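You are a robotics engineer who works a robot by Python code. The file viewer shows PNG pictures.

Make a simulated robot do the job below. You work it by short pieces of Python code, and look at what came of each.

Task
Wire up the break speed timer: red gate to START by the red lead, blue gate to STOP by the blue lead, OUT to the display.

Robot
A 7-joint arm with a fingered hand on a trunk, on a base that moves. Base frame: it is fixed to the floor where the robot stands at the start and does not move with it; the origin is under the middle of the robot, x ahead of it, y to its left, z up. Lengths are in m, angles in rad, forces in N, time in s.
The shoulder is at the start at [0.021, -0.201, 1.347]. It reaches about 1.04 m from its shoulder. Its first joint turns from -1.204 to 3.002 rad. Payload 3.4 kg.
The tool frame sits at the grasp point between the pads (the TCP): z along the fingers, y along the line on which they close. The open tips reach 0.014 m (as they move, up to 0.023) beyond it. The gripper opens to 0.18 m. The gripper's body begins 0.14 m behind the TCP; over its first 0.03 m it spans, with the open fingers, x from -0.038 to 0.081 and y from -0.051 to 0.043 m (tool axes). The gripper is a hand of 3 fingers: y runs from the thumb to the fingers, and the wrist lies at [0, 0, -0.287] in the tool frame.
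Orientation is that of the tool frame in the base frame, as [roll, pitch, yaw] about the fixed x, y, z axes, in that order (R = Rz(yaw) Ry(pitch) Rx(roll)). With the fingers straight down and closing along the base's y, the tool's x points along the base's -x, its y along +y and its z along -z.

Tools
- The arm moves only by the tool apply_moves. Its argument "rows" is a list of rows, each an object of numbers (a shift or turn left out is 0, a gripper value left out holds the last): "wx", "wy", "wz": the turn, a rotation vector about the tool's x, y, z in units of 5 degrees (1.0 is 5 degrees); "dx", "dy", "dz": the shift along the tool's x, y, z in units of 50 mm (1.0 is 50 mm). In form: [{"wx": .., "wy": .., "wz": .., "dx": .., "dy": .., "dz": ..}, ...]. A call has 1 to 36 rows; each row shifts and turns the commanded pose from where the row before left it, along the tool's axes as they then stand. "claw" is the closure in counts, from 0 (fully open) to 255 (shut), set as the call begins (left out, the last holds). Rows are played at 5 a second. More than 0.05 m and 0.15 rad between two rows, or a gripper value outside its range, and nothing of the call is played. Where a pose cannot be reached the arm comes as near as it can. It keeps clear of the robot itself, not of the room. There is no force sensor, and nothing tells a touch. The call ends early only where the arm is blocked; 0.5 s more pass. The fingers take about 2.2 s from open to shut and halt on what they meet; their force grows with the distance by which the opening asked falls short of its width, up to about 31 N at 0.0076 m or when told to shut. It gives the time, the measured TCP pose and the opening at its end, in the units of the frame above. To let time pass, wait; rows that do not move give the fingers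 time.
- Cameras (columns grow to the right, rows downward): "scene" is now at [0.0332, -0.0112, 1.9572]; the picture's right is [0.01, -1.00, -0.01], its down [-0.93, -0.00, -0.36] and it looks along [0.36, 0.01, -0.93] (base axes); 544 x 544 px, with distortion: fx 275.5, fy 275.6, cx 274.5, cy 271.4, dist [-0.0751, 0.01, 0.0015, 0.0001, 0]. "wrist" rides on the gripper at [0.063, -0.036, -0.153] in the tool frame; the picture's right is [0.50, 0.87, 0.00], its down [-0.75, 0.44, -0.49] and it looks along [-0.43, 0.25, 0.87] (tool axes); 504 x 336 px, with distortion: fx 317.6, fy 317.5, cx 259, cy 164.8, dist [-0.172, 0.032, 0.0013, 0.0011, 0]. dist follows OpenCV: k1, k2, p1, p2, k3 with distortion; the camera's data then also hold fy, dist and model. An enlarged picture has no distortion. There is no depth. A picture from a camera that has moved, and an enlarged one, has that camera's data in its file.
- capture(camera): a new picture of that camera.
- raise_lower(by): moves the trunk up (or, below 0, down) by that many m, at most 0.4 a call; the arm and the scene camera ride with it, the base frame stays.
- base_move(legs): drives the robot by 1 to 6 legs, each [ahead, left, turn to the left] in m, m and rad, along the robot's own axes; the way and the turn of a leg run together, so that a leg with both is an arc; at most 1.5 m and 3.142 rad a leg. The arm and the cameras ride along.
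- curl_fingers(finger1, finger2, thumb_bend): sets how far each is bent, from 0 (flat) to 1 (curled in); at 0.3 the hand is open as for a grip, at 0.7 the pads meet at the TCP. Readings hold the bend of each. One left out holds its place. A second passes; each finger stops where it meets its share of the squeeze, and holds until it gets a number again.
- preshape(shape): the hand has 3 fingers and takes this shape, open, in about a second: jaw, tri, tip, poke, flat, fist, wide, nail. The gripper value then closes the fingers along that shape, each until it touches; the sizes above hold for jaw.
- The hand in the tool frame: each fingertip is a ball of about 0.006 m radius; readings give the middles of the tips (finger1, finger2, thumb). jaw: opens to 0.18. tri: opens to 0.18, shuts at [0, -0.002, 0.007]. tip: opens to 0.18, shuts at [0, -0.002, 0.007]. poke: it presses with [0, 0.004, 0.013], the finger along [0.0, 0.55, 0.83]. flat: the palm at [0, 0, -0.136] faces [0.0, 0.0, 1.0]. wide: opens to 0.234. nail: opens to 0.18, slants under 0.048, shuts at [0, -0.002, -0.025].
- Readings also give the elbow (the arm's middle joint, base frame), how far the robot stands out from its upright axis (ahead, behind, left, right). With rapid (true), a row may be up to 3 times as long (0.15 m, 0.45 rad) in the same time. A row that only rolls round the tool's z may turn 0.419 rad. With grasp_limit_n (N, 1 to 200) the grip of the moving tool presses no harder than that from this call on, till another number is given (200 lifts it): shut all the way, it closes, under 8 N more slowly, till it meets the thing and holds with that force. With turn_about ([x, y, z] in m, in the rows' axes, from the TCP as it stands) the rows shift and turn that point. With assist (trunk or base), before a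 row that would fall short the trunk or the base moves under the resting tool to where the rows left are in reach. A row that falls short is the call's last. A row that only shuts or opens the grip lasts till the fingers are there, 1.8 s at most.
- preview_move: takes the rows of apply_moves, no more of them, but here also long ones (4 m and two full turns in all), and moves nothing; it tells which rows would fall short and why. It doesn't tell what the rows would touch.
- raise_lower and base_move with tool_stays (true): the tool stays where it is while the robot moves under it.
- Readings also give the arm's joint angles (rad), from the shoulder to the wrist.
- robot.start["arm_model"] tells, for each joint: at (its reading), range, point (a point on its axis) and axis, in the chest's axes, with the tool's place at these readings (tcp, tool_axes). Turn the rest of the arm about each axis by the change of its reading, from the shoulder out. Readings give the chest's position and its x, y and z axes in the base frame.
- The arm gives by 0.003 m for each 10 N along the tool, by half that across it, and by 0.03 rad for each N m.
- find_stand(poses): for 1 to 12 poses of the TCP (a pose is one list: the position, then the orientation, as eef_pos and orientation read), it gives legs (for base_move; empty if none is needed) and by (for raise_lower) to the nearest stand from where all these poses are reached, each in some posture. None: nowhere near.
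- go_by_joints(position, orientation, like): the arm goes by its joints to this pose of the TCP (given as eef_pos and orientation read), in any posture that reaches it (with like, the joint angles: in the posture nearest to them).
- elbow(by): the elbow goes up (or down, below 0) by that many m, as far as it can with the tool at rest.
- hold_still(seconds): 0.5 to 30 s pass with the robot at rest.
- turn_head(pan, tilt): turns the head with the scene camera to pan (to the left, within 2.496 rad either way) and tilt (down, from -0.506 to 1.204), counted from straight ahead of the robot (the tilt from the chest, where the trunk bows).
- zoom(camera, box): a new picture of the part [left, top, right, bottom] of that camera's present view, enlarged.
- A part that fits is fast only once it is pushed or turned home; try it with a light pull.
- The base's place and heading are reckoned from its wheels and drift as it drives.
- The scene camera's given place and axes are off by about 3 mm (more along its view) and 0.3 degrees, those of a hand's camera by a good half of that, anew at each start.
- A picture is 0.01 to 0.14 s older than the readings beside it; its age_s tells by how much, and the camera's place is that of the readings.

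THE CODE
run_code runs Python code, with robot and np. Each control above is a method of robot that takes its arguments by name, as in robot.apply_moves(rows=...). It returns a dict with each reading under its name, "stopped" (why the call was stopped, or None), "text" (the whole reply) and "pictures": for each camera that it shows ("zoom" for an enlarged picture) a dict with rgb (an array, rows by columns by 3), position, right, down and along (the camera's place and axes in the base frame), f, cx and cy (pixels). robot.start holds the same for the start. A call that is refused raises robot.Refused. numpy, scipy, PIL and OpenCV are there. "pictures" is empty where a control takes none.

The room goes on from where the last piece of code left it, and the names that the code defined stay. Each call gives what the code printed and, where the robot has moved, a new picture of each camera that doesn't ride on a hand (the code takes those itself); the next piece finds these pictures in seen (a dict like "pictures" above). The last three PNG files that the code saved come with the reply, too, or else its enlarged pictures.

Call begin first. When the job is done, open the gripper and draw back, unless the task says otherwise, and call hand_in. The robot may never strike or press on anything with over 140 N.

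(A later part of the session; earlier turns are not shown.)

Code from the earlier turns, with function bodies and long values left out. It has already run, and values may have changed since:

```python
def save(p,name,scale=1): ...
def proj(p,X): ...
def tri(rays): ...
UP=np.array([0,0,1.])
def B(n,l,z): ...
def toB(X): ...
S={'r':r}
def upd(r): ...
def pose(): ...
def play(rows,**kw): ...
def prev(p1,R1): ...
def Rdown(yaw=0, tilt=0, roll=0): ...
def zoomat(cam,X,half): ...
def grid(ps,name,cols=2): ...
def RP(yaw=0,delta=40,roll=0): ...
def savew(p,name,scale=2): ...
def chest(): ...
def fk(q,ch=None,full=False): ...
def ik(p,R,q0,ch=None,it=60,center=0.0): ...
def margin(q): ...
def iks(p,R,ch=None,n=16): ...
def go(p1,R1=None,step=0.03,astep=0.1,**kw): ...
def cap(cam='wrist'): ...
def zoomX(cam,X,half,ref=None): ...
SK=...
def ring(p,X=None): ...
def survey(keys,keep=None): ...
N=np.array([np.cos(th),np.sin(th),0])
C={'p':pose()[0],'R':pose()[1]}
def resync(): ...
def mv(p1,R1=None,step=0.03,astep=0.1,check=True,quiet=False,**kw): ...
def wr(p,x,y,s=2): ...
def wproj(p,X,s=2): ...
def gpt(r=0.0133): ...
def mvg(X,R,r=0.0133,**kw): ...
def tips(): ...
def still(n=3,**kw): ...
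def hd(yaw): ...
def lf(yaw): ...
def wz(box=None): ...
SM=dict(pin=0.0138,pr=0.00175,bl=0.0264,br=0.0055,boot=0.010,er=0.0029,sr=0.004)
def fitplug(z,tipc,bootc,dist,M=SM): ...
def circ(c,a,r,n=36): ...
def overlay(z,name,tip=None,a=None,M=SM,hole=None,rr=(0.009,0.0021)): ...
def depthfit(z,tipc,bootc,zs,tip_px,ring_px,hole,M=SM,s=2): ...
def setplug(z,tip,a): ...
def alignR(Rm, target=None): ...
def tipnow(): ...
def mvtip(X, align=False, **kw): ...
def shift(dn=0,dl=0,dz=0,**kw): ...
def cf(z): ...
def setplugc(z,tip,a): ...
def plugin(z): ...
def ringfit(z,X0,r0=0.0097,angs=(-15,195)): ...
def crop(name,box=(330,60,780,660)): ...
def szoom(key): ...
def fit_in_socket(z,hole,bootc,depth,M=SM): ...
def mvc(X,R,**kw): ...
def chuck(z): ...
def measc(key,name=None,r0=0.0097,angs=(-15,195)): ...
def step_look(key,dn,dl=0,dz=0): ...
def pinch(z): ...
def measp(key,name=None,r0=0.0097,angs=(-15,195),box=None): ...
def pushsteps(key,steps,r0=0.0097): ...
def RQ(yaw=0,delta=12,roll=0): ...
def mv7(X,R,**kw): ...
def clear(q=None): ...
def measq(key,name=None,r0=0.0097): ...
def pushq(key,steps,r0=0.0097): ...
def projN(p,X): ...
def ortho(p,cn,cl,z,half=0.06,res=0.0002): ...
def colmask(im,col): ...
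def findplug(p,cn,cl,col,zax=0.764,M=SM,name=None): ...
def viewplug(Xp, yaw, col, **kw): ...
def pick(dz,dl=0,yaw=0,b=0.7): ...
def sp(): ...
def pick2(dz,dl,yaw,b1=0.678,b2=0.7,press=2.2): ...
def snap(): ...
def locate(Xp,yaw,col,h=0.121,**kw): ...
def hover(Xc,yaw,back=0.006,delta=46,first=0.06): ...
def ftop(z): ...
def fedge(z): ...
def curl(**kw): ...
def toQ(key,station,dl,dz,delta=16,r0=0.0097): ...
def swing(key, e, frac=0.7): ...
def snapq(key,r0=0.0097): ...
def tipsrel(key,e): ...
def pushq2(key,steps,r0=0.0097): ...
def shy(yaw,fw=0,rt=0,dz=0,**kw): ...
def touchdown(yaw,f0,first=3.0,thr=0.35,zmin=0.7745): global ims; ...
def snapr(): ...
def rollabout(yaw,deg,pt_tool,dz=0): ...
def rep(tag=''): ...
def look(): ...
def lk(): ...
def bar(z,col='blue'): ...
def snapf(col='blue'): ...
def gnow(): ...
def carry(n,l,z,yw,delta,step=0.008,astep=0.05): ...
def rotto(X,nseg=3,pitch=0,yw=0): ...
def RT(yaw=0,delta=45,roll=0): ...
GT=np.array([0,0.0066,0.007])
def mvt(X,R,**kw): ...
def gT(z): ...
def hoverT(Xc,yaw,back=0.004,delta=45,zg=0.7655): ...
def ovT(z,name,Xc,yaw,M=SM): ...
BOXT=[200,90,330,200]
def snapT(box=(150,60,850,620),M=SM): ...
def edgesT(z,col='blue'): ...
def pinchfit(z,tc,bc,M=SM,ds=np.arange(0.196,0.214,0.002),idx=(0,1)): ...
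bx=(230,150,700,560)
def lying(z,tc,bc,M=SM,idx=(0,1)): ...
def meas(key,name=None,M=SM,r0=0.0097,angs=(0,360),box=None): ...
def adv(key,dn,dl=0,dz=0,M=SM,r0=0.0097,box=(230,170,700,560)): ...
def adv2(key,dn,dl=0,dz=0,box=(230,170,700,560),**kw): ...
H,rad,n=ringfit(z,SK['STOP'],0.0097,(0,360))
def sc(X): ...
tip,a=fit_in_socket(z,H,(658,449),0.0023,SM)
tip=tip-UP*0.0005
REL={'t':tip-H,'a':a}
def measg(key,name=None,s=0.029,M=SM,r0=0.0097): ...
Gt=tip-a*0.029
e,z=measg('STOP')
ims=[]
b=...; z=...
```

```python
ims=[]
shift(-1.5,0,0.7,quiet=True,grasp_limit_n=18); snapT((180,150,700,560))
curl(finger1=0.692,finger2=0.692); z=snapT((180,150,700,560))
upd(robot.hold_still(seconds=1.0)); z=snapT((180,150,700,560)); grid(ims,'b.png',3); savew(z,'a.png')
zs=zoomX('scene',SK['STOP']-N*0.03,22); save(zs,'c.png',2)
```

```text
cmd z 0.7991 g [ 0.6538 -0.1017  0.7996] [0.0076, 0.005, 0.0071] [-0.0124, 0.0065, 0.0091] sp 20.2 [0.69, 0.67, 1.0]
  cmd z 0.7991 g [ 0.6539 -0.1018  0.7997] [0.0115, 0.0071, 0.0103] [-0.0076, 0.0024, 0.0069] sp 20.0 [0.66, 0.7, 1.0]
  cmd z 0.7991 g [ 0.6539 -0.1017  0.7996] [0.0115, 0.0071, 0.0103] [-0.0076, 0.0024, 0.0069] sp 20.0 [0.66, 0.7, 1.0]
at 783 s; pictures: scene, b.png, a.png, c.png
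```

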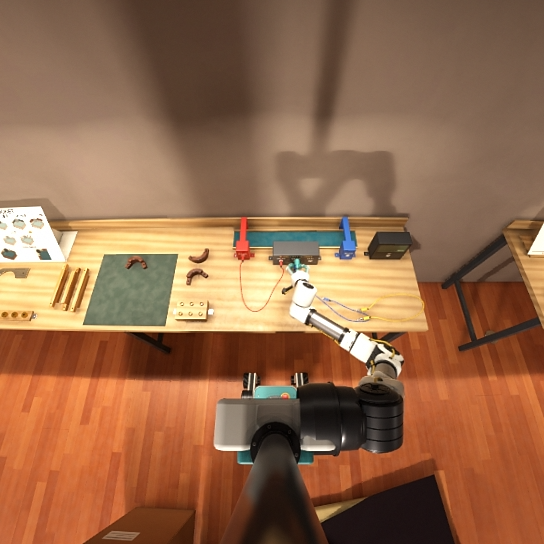

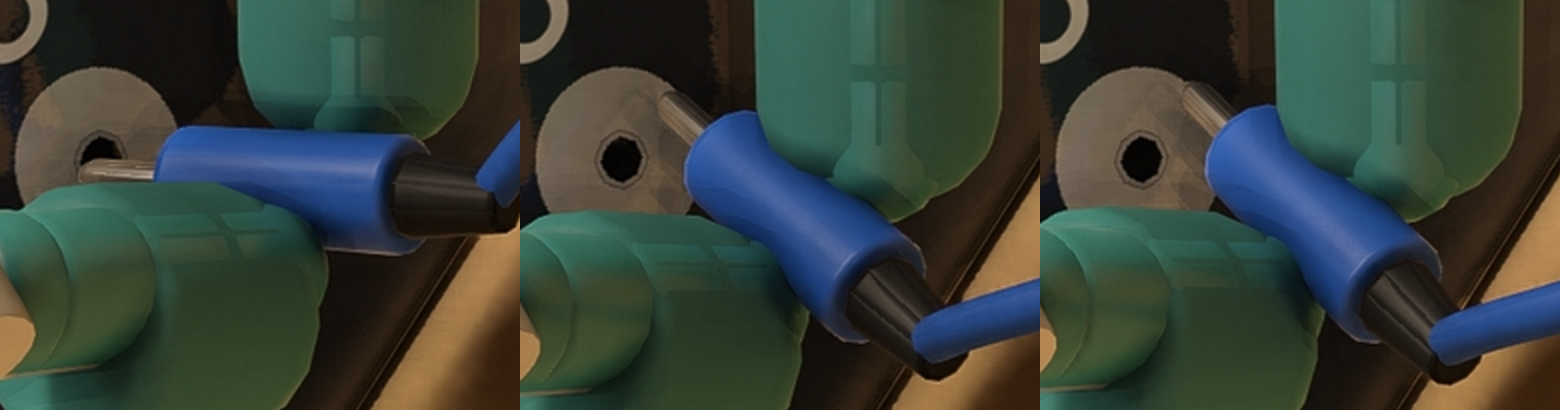

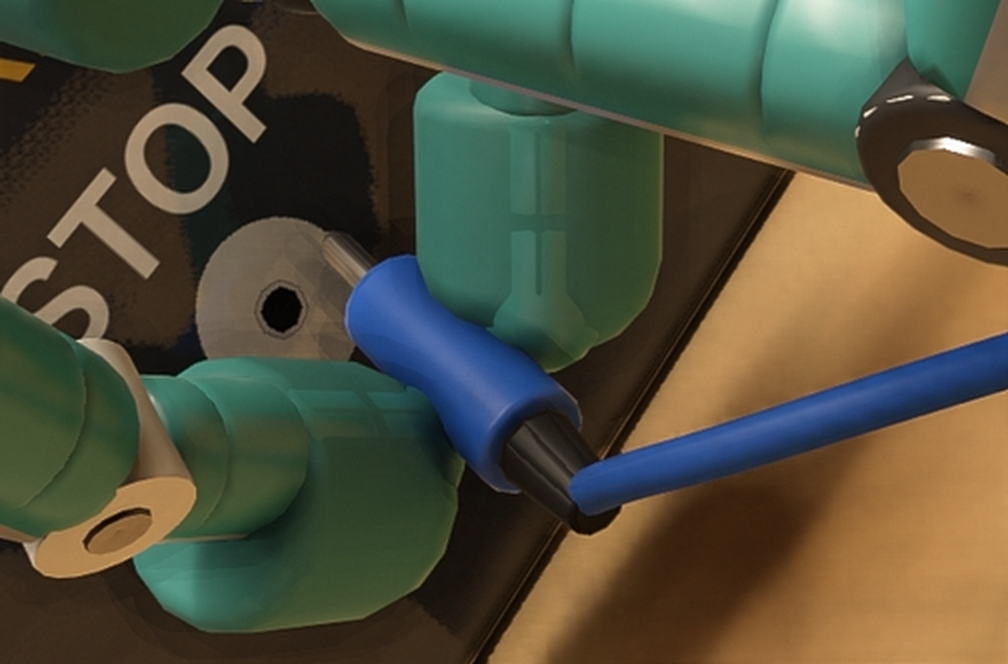

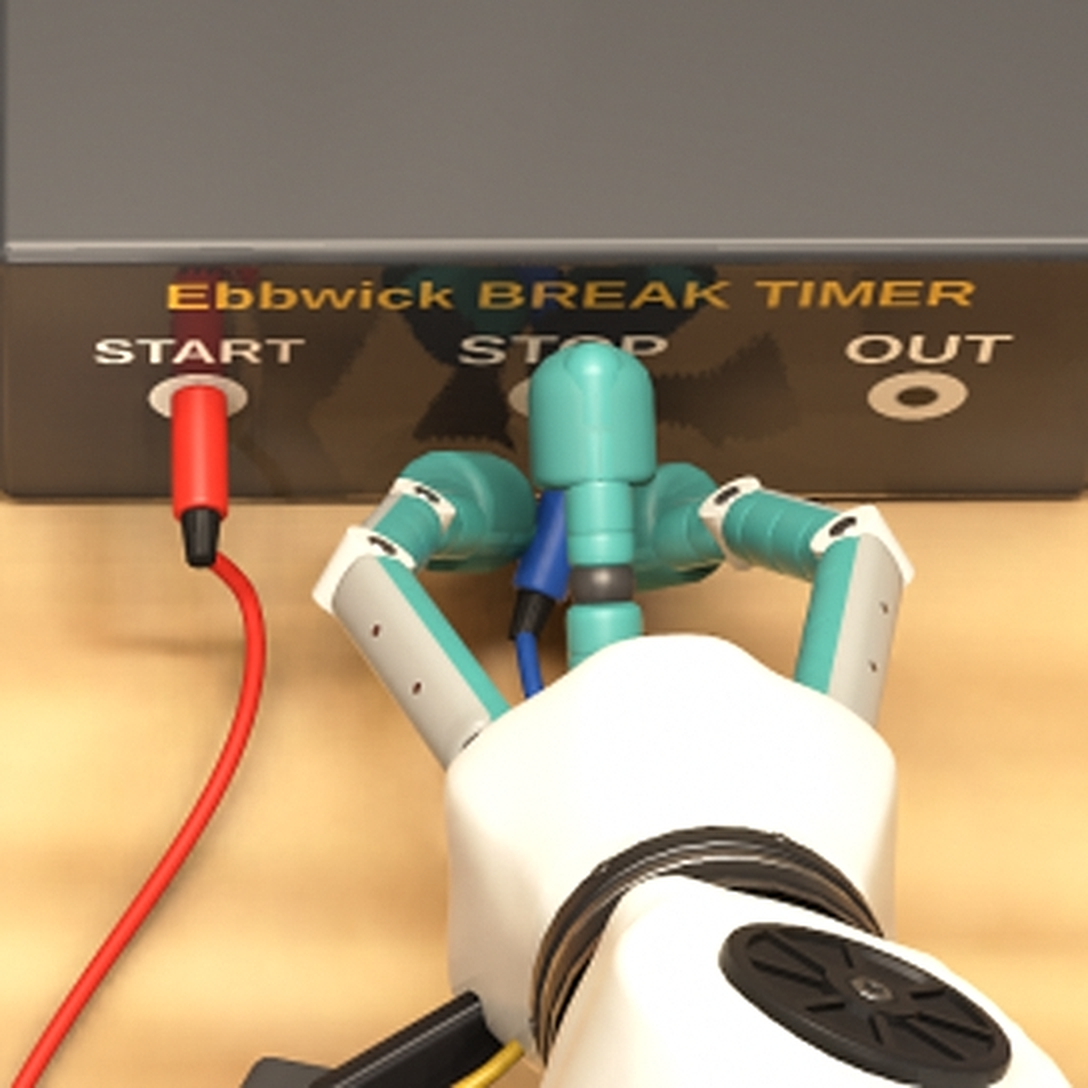

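```python
tc,bc=(338,250),(594,508)
pinchfit(z,tc,bc,ds=np.arange(0.196,0.208,0.002))
H,rad,n=ringfit(z,SK['STOP'],0.0097,(0,360)); print(toB(H),rad,n)
off=np.array((558,396))-np.array(proj(zs,H))*2
for d in np.arange(0.196,0.208,0.002):
    tip,a=fitplug(z,tc,bc,d); print(round(d,3),sc(tip-a*0.0502),sc(tip-a*0.0402))
tip,a=fitplug(z,tc,bc,0.201); overlay(z,'a.png',tip,a,hole=H,rr=(rad,0.0021))
```

```text
0.196 tip [ 0.6776 -0.1077  0.8073] yaw,pitch [-20.3  18.1] s 27.1 axis-pinch left,up 0.9 1.7
0.198 tip [ 0.6794 -0.1083  0.8066] yaw,pitch [-20.4  18.8] s 28.7 axis-pinch left,up 1.0 0.2
0.2 tip [ 0.6811 -0.1089  0.8059] yaw,pitch [-20.4  19.6] s 30.2 axis-pinch left,up 1.0 -1.4
0.202 tip [ 0.6829 -0.1095  0.8052] yaw,pitch [-20.4  20.3] s 31.6 axis-pinch left,up 1.1 -3.0
0.204 tip [ 0.6846 -0.1101  0.8045] yaw,pitch [-20.4  21. ] s 33.1 axis-pinch left,up 1.1 -4.6
0.206 tip [ 0.6864 -0.1107  0.8038] yaw,pitch [-20.5  21.8] s 34.5 axis-pinch left,up 1.2 -6.2
[ 0.6808 -0.0998  0.806 ] 0.009609071340219282 25
0.196 [517. 649.] [534. 600.]
0.198 [520. 643.] [536. 594.]
0.2 [523. 637.] [539. 588.]
0.202 [525. 631.] [542. 582.]
0.204 [528. 625.] [544. 576.]
0.206 [531. 619.] [547. 570.]
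at 783 s; pictures: a.png
```

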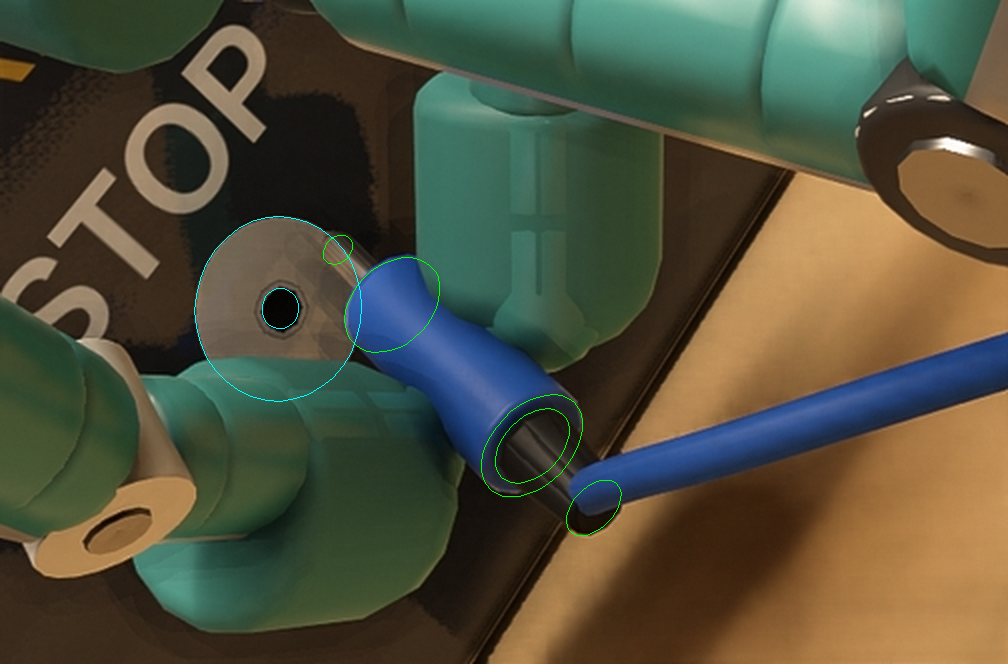

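```python
tip,a=fitplug(z,tc,bc,0.1995); setplugc(z,tip,a)
shift(-6,0,0,quiet=True)
rotto(H-N*0.006-UP*0.001,3,pitch=10)
e,z=meas('STOP','a.png'); print(tips(),clear())
zs=zoomX('scene',SK['STOP']-N*0.03,22); save(zs,'c.png',2)
```

```text
tip [ 0.6807 -0.1088  0.806 ] yaw,pitch [-20.39  19.39] tool [-0.0096  0.0301  0.0209] [-0.3752  0.8348  0.4028]
at [ 0.6367 -0.1038  0.8038] err mm [-1.3  6.4 -0.5] ang [0.2  0.21 0.31] q [ 0.61  0.65 -1.21  1.72  0.35 -0.92  0.78] w 0.052
hole - tip (n,l,z) mm [ 6.84 -0.25  1.3 ] ring r 9.66 45 plug yaw,pitch [ 0.23 10.14] [[0.0119, 0.0085, 0.0107], [-0.0062, 0.0024, 0.0071]]
[[ 0.6443 -0.0878  0.8   ]
 [ 0.6447 -0.1072  0.7996]
 [ 0.6556 -0.0952  0.8661]] {'block': array([ 0.423, -0.131,  1.01 ]), 'ax6': array([ 0.79, -0.43,  0.43]), 'wrist': array([ 0.475, -0.159,  1.039]), 'fore': array([ 0.292, -0.33 ,  1.052]), 'elbow': array([ 0.214, -0.408,  1.093])}
at 787 s; pictures: scene, a.png, c.png
```

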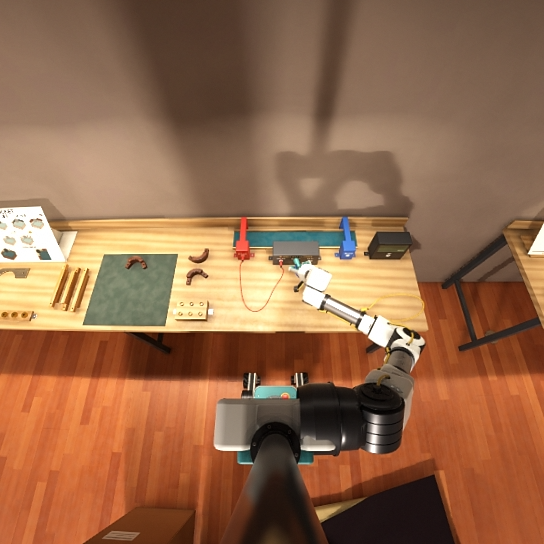

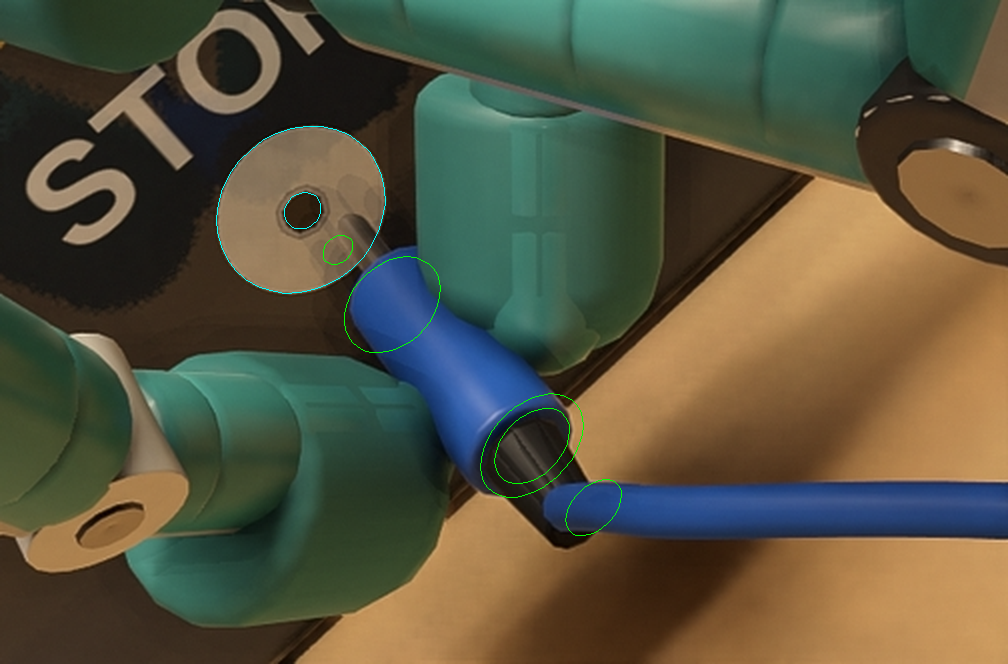

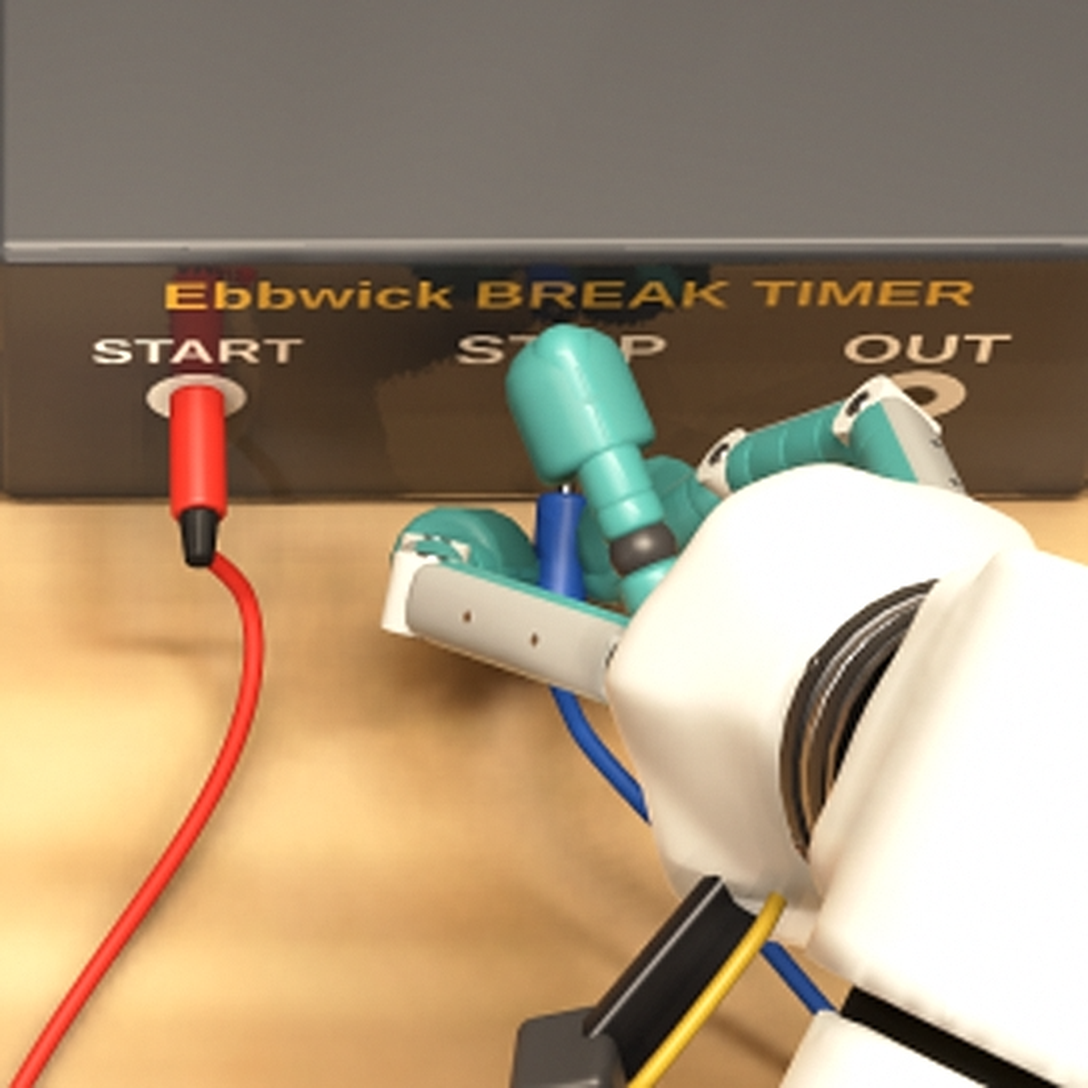

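```python
tc,bc=(356,229),(572,521); H=z['H']
pinchfit(z,tc,bc,ds=np.arange(0.197,0.204,0.002))
off=np.array((556,398))-np.array(proj(zs,H))*2
for d in np.arange(0.197,0.204,0.002):
    tip,a=fitplug(z,tc,bc,d); up=UP-a*a[2]; print(round(d,3),sc(tip-a*0.0138+up*0.005))
tip,a=fitplug(z,tc,bc,0.1995); setplugc(z,tip,a)
rotto(H-N*0.004-UP*0.0007,1,pitch=9)
e,z=meas('STOP','a.png')
```

```text
0.197 tip [ 0.6719 -0.1011  0.8068] yaw,pitch [-5.8  9.3] s 27.8 axis-pinch left,up -0.3 1.1
0.199 tip [ 0.6736 -0.1012  0.8058] yaw,pitch [-5.8 10. ] s 29.4 axis-pinch left,up -0.2 -0.5
0.201 tip [ 0.6754 -0.1013  0.8048] yaw,pitch [-5.9 10.7] s 30.9 axis-pinch left,up -0.1 -2.1
0.203 tip [ 0.6771 -0.1014  0.8038] yaw,pitch [-5.9 11.5] s 32.3 axis-pinch left,up 0.0 -3.8
0.197 [567. 496.]
0.199 [567. 491.]
0.201 [567. 486.]
0.203 [567. 482.]
tip [ 0.6741 -0.1012  0.8055] yaw,pitch [-5.84 10.2 ] tool [-0.012   0.0296  0.0198] [-0.4696  0.7991  0.3754]
at [ 0.6388 -0.1054  0.8057] err mm [-2.3  5.7  0.4] ang [ 0.32 -0.17  0.23] q [ 0.66  0.68 -1.24  1.71  0.46 -0.87  0.66] w 0.0521
hole - tip (n,l,z) mm [ 2.45 -0.13  1.09] ring r 9.52 41 plug yaw,pitch [-0.11  9.29] [[0.0118, 0.0085, 0.0107], [-0.0054, 0.0017, 0.0066]]
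at 788 s; pictures: scene, a.png
```

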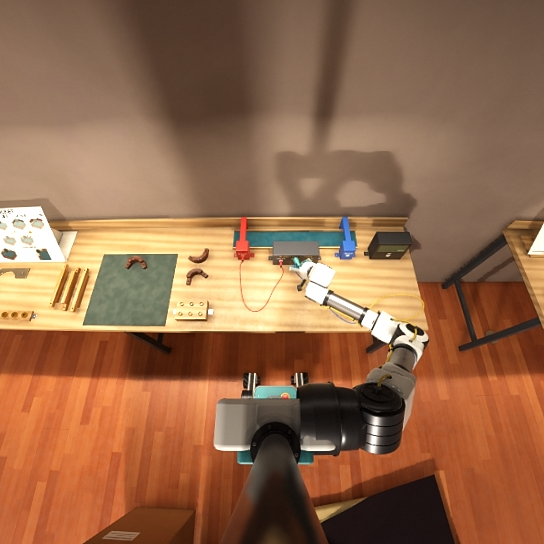

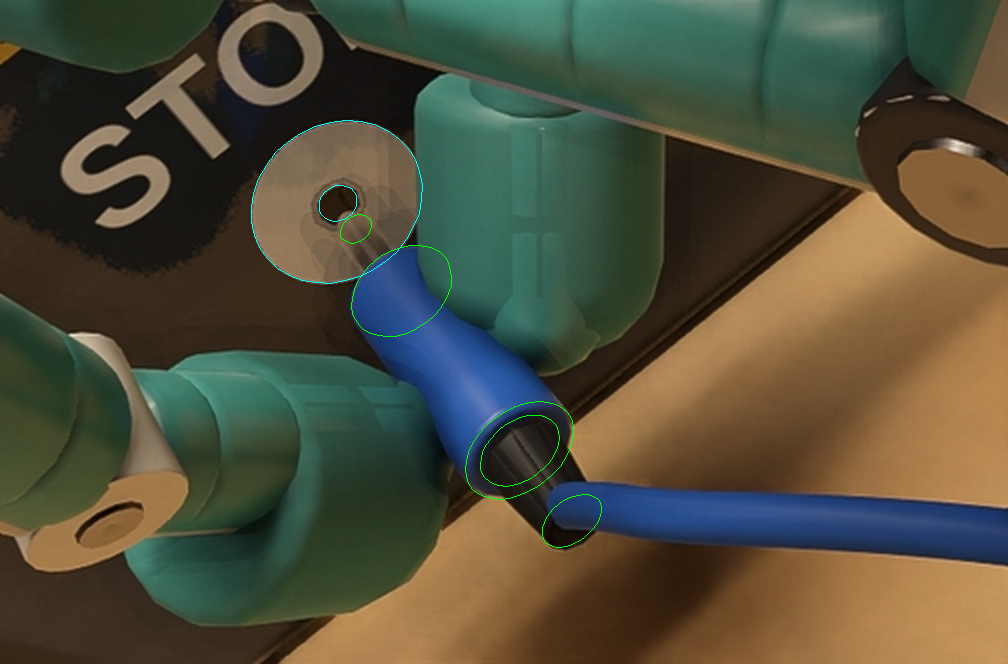

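```python
ims=[]; bb=(230,110,700,580)
e=adv('STOP',2.2,-0.2,0.7,box=bb)
e=adv('STOP',1.8,np.clip(e[1],-1,1)*0.5,0.4,box=bb)
e=adv('STOP',1.2,0,1.5,box=bb)
grid(ims,'a.png',3)
```

```text
hole - tip (n,l,z) mm [ 2.39  0.1  -0.4 ] ring r 9.62 36 plug yaw,pitch [-0.06  9.26] [[0.0118, 0.0085, 0.0107], [-0.0054, 0.0017, 0.0066]]
    lag [-1.9  6.3  0.1]
hole - tip (n,l,z) mm [ 0.17 -0.09 -1.14] ring r 9.7 31 plug yaw,pitch [-0.    9.25] [[0.0118, 0.0085, 0.0107], [-0.0054, 0.0017, 0.0066]]
    lag [-0.6  6.1 -0.2]
hole - tip (n,l,z) mm [-2.06 -0.14 -1.71] ring r 9.59 29 plug yaw,pitch [-0.08  9.28] [[0.0118, 0.0085, 0.0107], [-0.0054, 0.0017, 0.0066]]
    lag [-0.6  5.6 -1.2]
at 790 s; pictures: scene, a.png
```

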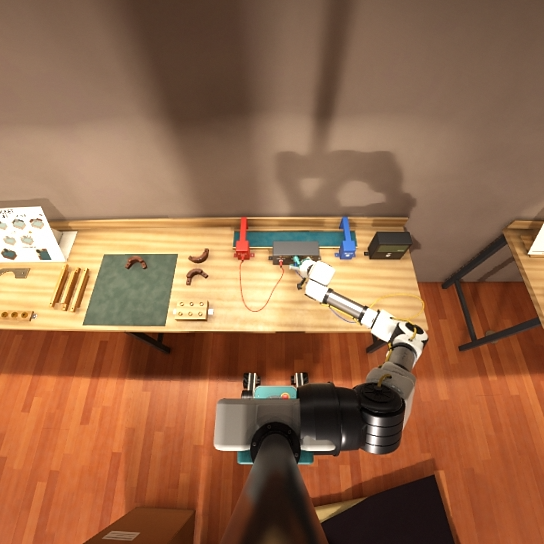

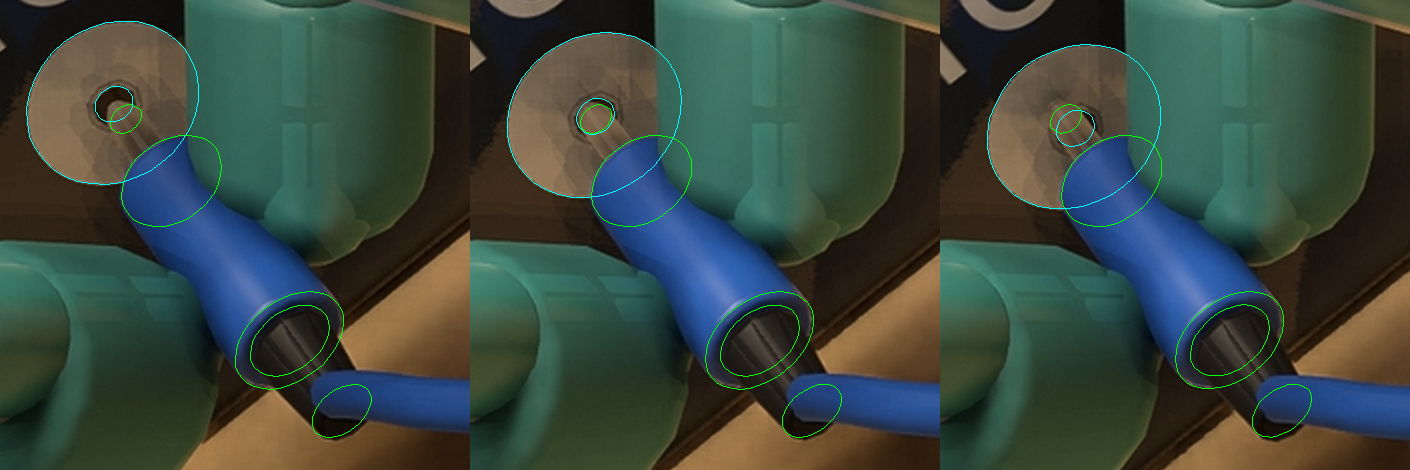

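```python
ims=[]
e=adv('STOP',0.8,0,1.5,box=bb)
e=adv('STOP',1.0,0,1.5,box=bb)
e=adv('STOP',1.5,0,0.3,box=bb)
grid(ims,'a.png',3); grid([szoom('STOP')],'b.png',1)
```

```text
hole - tip (n,l,z) mm [-3.16  0.45 -2.19] ring r 9.55 29 plug yaw,pitch [-0.03  9.22] [[0.012, 0.0079, 0.0109], [-0.0054, 0.0017, 0.0066]]
    lag [-1.7  6.1 -0.7]
hole - tip (n,l,z) mm [-3.01  0.42 -4.6 ] ring r 9.63 28 plug yaw,pitch [-0.05  9.26] [[0.012, 0.0079, 0.0109], [-0.0054, 0.0017, 0.0066]]
    lag [-1.   5.8 -0. ]
hole - tip (n,l,z) mm [-2.25  0.42 -5.61] ring r 9.71 28 plug yaw,pitch [-0.07  9.15] [[0.012, 0.0079, 0.0109], [-0.0047, 0.0004, 0.006]]
    lag [-2.8  5.1 -0.1]
at 791 s; pictures: scene, a.png, b.png
```

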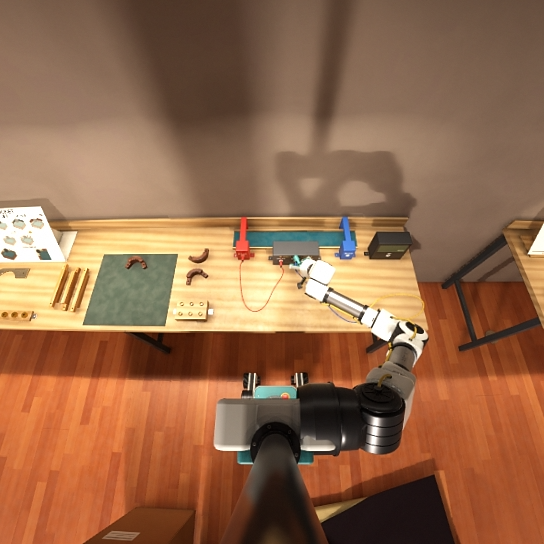

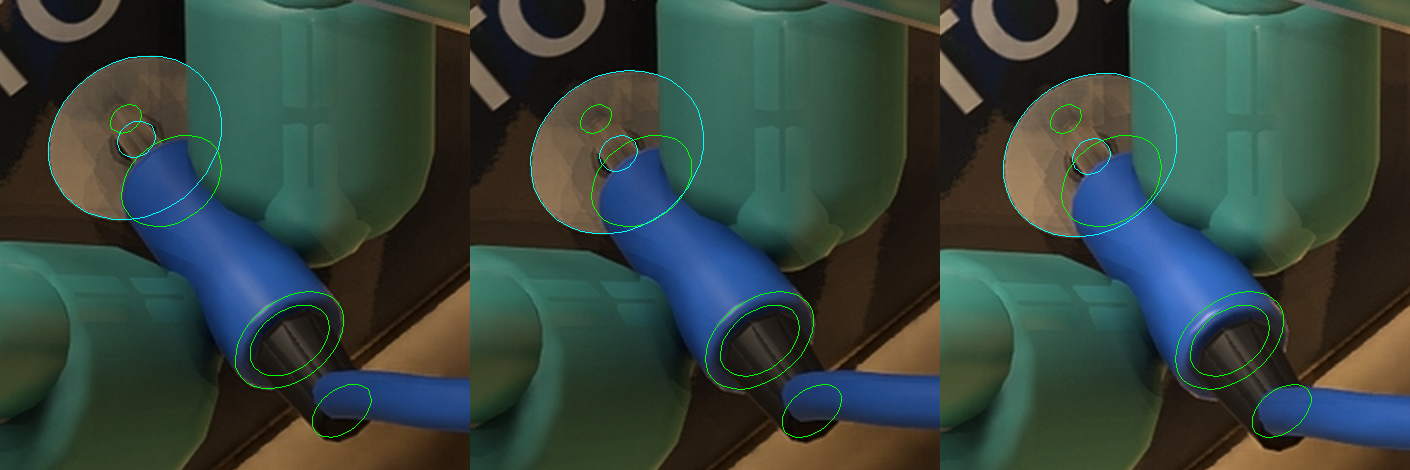

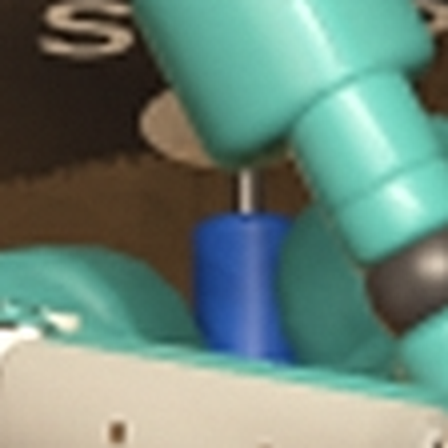

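```python
z=wz(BOXT); H,rad,n=ringfit(z,SK['STOP'],0.0097,(0,360)); print(toB(H),rad,n)
zs=zoomX('scene',SK['STOP']-N*0.03,22); save(zs,'c.png',2)
off=np.array((556,398))-np.array(proj(zs,H))*2
for dep in (0.0,0.001,0.002,0.003,0.004):
    tip,a=fit_in_socket(z,H,(577,532),dep,SM); up=UP-a*a[2]; print(dep,sc(tip-a*0.0138+up*0.005))
tip,a=fit_in_socket(z,H,(577,532),0.002,SM); overlay(z,'a.png',tip,a,hole=H,rr=(rad,0.0021))
```

```text
[ 0.6808 -0.0998  0.8057] 0.009711408075683945 28
yaw,pitch [0.25 1.25]
0.0 [560. 449.]
yaw,pitch [0.19 2.38]
0.001 [560. 446.]
yaw,pitch [0.14 3.59]
0.002 [560. 442.]
yaw,pitch [0.08 4.87]
0.003 [559. 438.]
yaw,pitch [0.01 6.24]
0.004 [559. 435.]
yaw,pitch [0.14 3.59]
at 791 s; pictures: c.png, a.png
```

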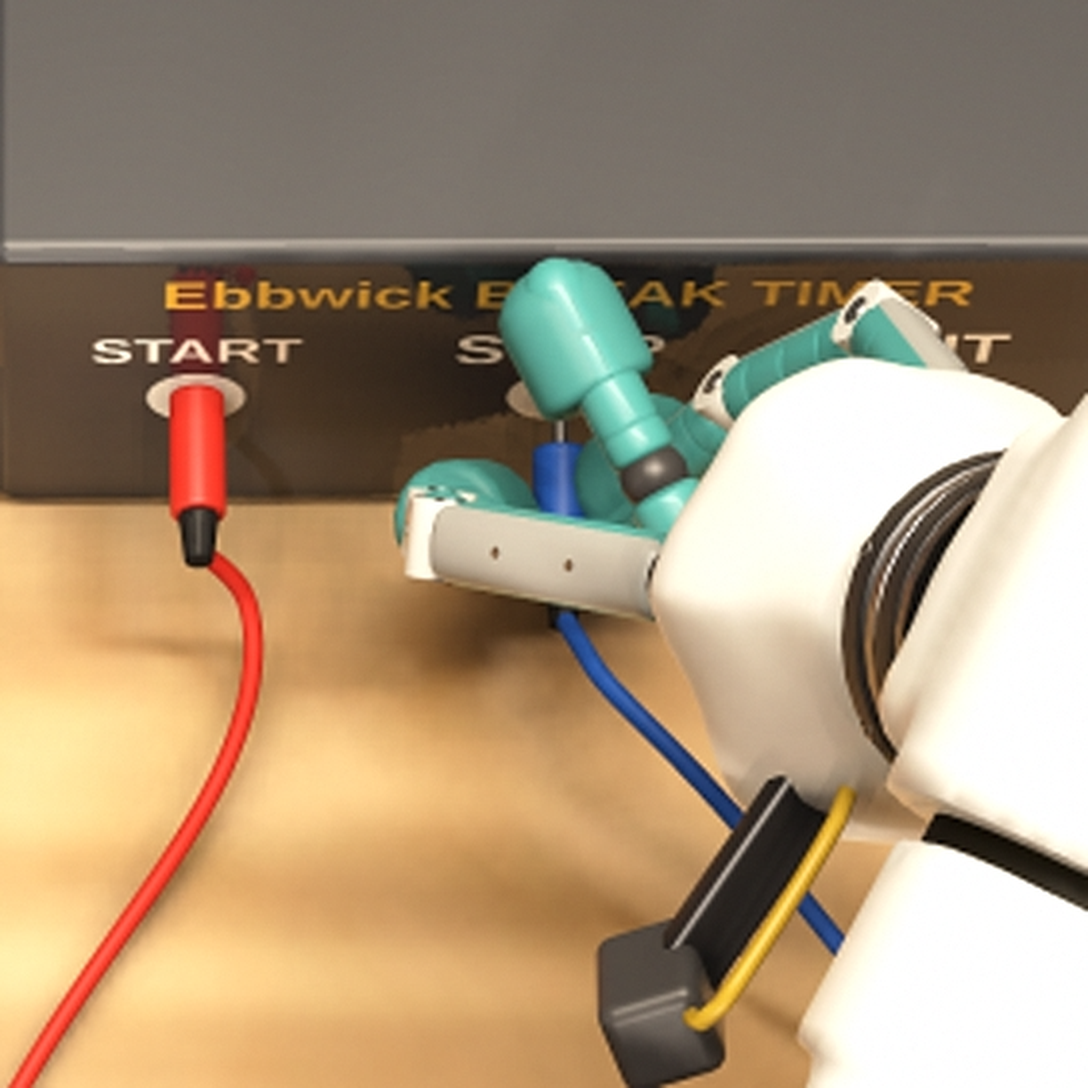

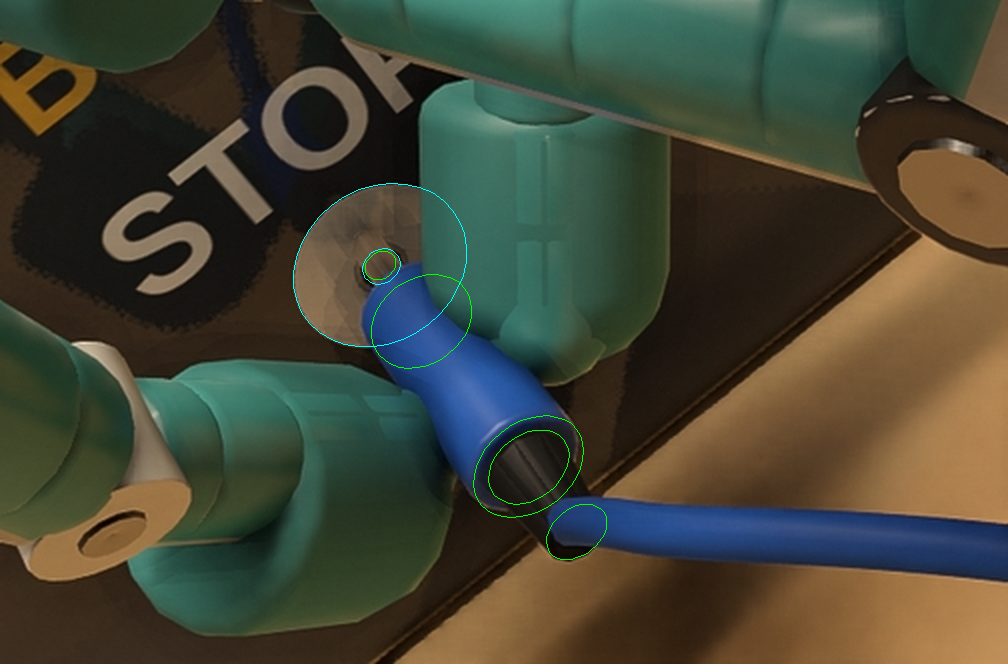

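```python
shift(-5,0,-1.5,quiet=True)
z=wz(BOXT); H,rad,n=ringfit(z,SK['STOP'],0.0097,(0,360)); savew(z,'a.png'); print(S['r']['fingertips'])
zs=zoomX('scene',SK['STOP']-N*0.03,22); save(zs,'c.png',2)
```

```text
[[0.0111, 0.0094, 0.0106], [-0.0047, 0.0004, 0.006], [-0.0002, 0.0536, -0.0379]]
at 792 s; pictures: scene, a.png, c.png
```

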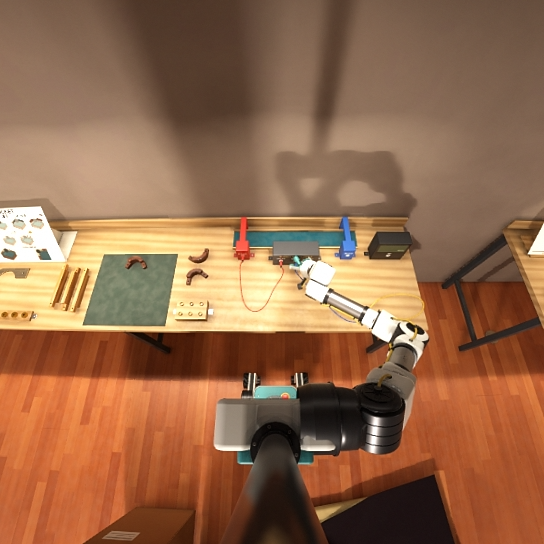

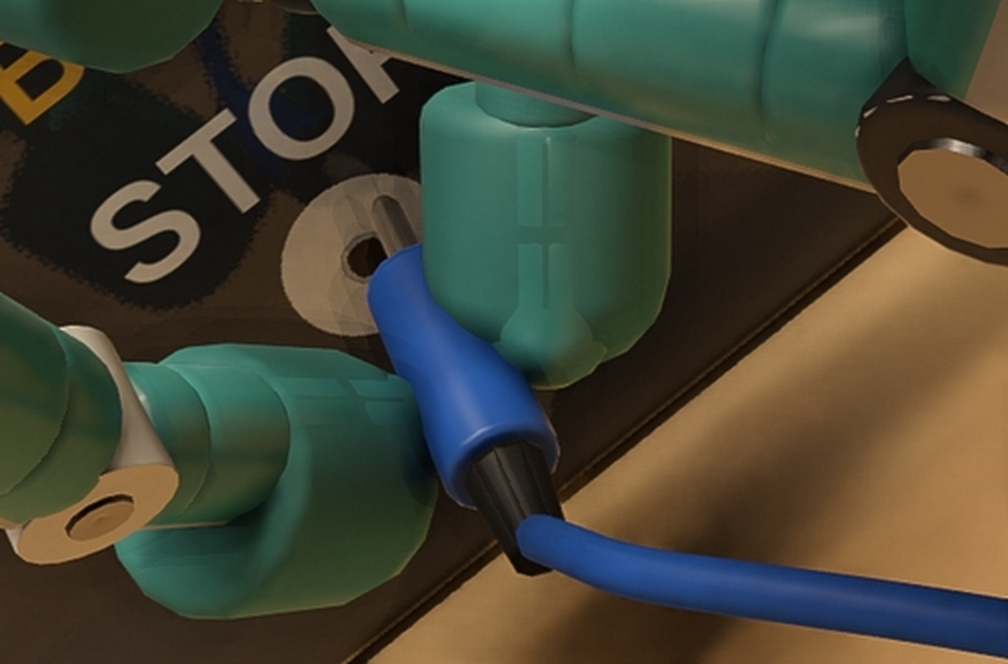

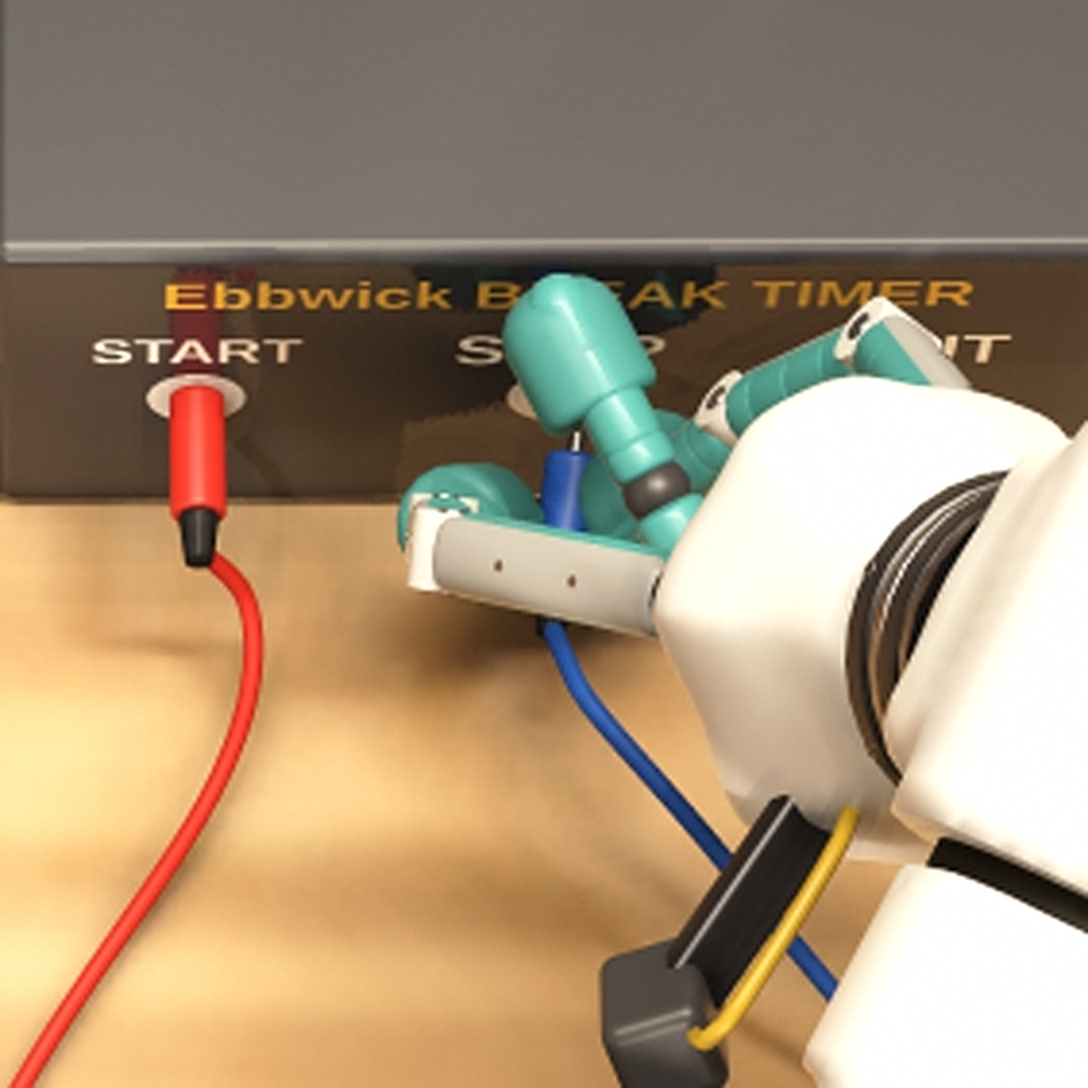

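```python
ims=[]; bb=(230,110,700,600)
b=pose()[0]-C['p']
mvt(B(0.636,-0.100,0.779)-b,RT(25,52),step=0.012,astep=0.06,check=False); snapT(bb)
still(1,grasp_limit_n=10); curl(finger1=0.692,finger2=0.682); snapT(bb)
upd(robot.hold_still(seconds=1.0)); snapT(bb)
upd(robot.hold_still(seconds=1.0)); z=snapT(bb)
grid(ims,'a.png',4)
```

```text
at [ 0.627  -0.1037  0.7809] err mm [-1.6  5.1  0.3] ang [0.37 0.02 0.25] q [ 0.55  0.66 -1.2   1.68  0.32 -0.8   0.75] w 0.0511
  cmd z 0.7806 g [ 0.6352 -0.1009  0.7811] [0.0111, 0.0094, 0.0106] [-0.0047, 0.0004, 0.006] sp 18.8 [0.66, 0.71, 1.0]
  cmd z 0.7806 g [ 0.6351 -0.1009  0.781 ] [0.0063, 0.004, 0.0078] [-0.0097, 0.0056, 0.0067] sp 16.1 [0.69, 0.68, 1.0]
  cmd z 0.7806 g [ 0.6351 -0.1009  0.781 ] [0.0063, 0.004, 0.0078] [-0.0095, 0.0048, 0.0069] sp 15.8 [0.69, 0.68, 1.0]
  cmd z 0.7806 g [ 0.6351 -0.1009  0.781 ] [0.0063, 0.004, 0.0078] [-0.0095, 0.0048, 0.0069] sp 15.8 [0.69, 0.68, 1.0]
at 798 s; pictures: scene, a.png
```

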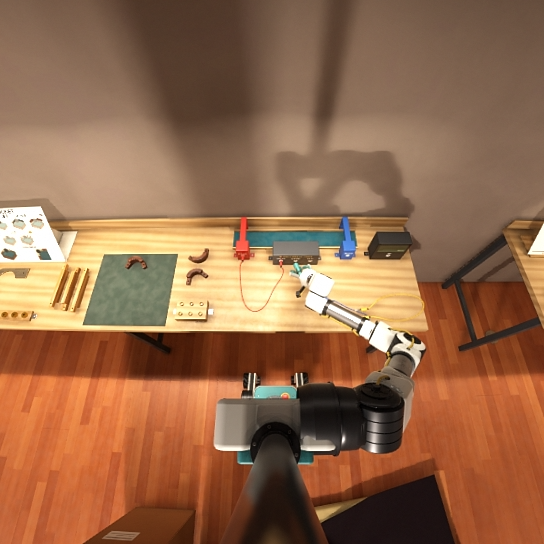

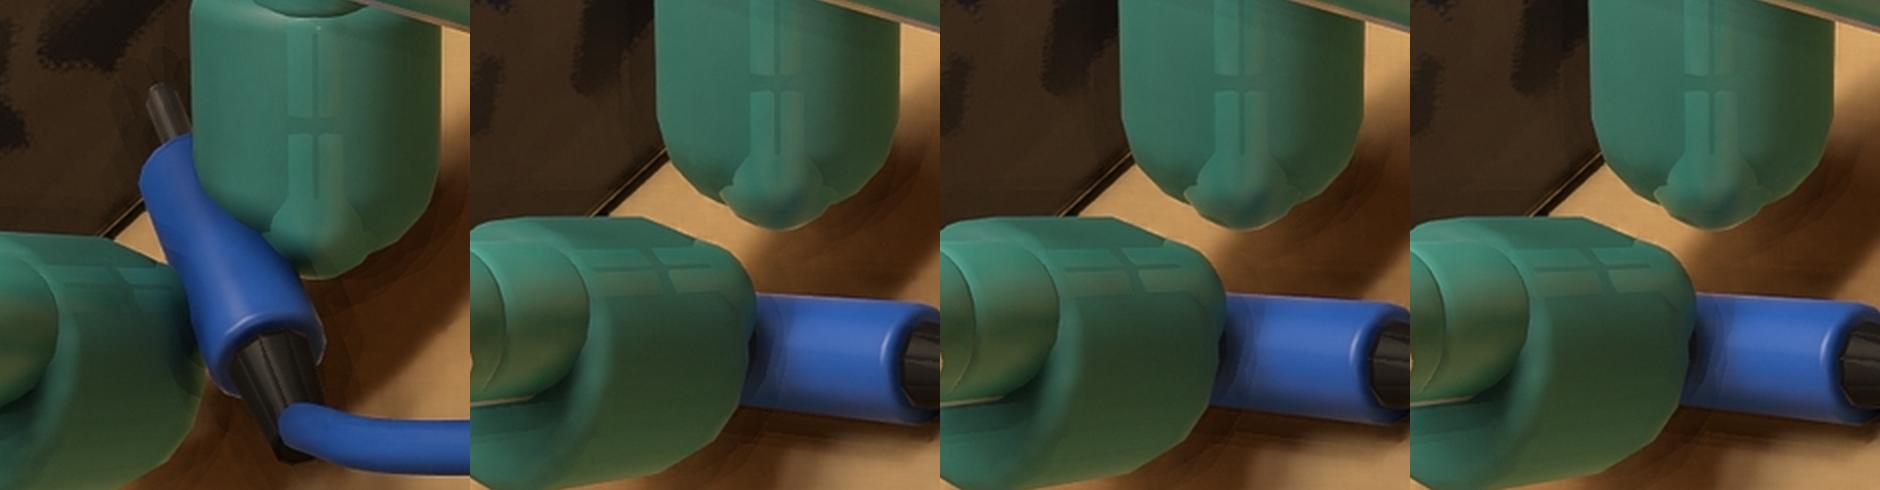

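```python
still(1,grasp_limit_n=200); shift(0,0,8,quiet=True); curl(finger1=0.652,finger2=0.652); rep()
shift(-10,0,80,step=0.015)
mv7(B(0.62,-0.09,0.92),RP(30,70),step=0.03)
Xc,yaw=locate(B(0.632,-0.102,0.764),30,'blue',h=0.13); print(toB(Xc),yaw)
G,R,z=hoverT(Xc,yaw,back=0.004); still(1,grasp_limit_n=6)
ims=[]; e=toB(G-gT(z))*1000; print(e)
shift(e[0]+0.3,e[1]+0.5,-6,quiet=True); snapT(bx); shy(yaw,0,0,-4,quiet=True); z=snapT(bx); shy(yaw,0,0,(0.7705-gT(z)[2])*1000,quiet=True); z=snapT(bx)
savew(z,'a.png')
```

```text
fingers [0.65, 0.65, 1.0] [[0.0148, 0.0088, 0.0078], [-0.0151, 0.0089, 0.0073], [-0.0002, 0.0536, -0.0379]] sp 65.7 w 0.0504
at [ 0.615  -0.1047  0.8676] err mm [-3.6  4.1 -1. ] ang [ 0.29 -0.08  0.14] q [ 0.63  0.76 -1.18  1.92  0.41 -0.98  0.77] w 0.0504
at [ 0.6162 -0.0873  0.9269] err mm [-1.7  3.9  0.3] ang [ 0.3  -0.14  0.01] q [ 1.13  0.7  -1.46  1.89  0.96 -1.23 -0.34] w 0.0503
at [ 0.6602 -0.0801  0.9008] err mm [-1.5  4.7 -0.2] ang [0.34 0.15 0.19] q [ 1.25  0.44 -1.5   1.44  1.25 -1.38 -0.56] w 0.0503
centre [ 0.6288 -0.0989] yaw 30.1 len 0.0271 wid 0.0105
[ 0.6288 -0.0989  0.764 ] 30.062561347194208
at [ 0.5974 -0.1112  0.89  ] err mm [-2.3  4.5 -0.8] ang [0.46 0.12 0.46] q [ 0.54  0.87 -1.14  2.01  0.34 -0.81  0.74] w 0.0503
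at [ 0.6051 -0.0989  0.8269] err mm [-1.9  6.8  1.1] ang [0.46 0.12 0.46] q [ 0.48  0.77 -1.16  1.84  0.25 -0.7   0.74] w 0.0503
at [ 0.617  -0.1071  0.7836] err mm [-2.   5.3  0.9] ang [0.46 0.12 0.46] q [ 0.47  0.72 -1.17  1.7   0.23 -0.6   0.72] w 0.0503
[[ 0.6196 -0.0883  0.7844]
 [ 0.6345 -0.1142  0.7845]
 [ 0.6268 -0.1021  0.8482]] [ 0.6262 -0.1027  0.7837]
[ -0.8548   1.8754 -18.2277]
  cmd z 0.7767 g [ 0.6251 -0.0993  0.7791] [0.0148, 0.0088, 0.0078] [-0.0151, 0.0089, 0.0073] sp 29.9 [0.65, 0.65, 1.0]
  cmd z 0.7727 g [ 0.6256 -0.0991  0.7741] [0.0148, 0.0088, 0.0078] [-0.0151, 0.0089, 0.0073] sp 29.9 [0.65, 0.65, 1.0]
  cmd z 0.7691 g [ 0.6262 -0.0991  0.7721] [0.0148, 0.0088, 0.0078] [-0.0151, 0.0089, 0.0073] sp 29.9 [0.65, 0.65, 1.0]
at 814 s; pictures: scene, b.png, a.png
```

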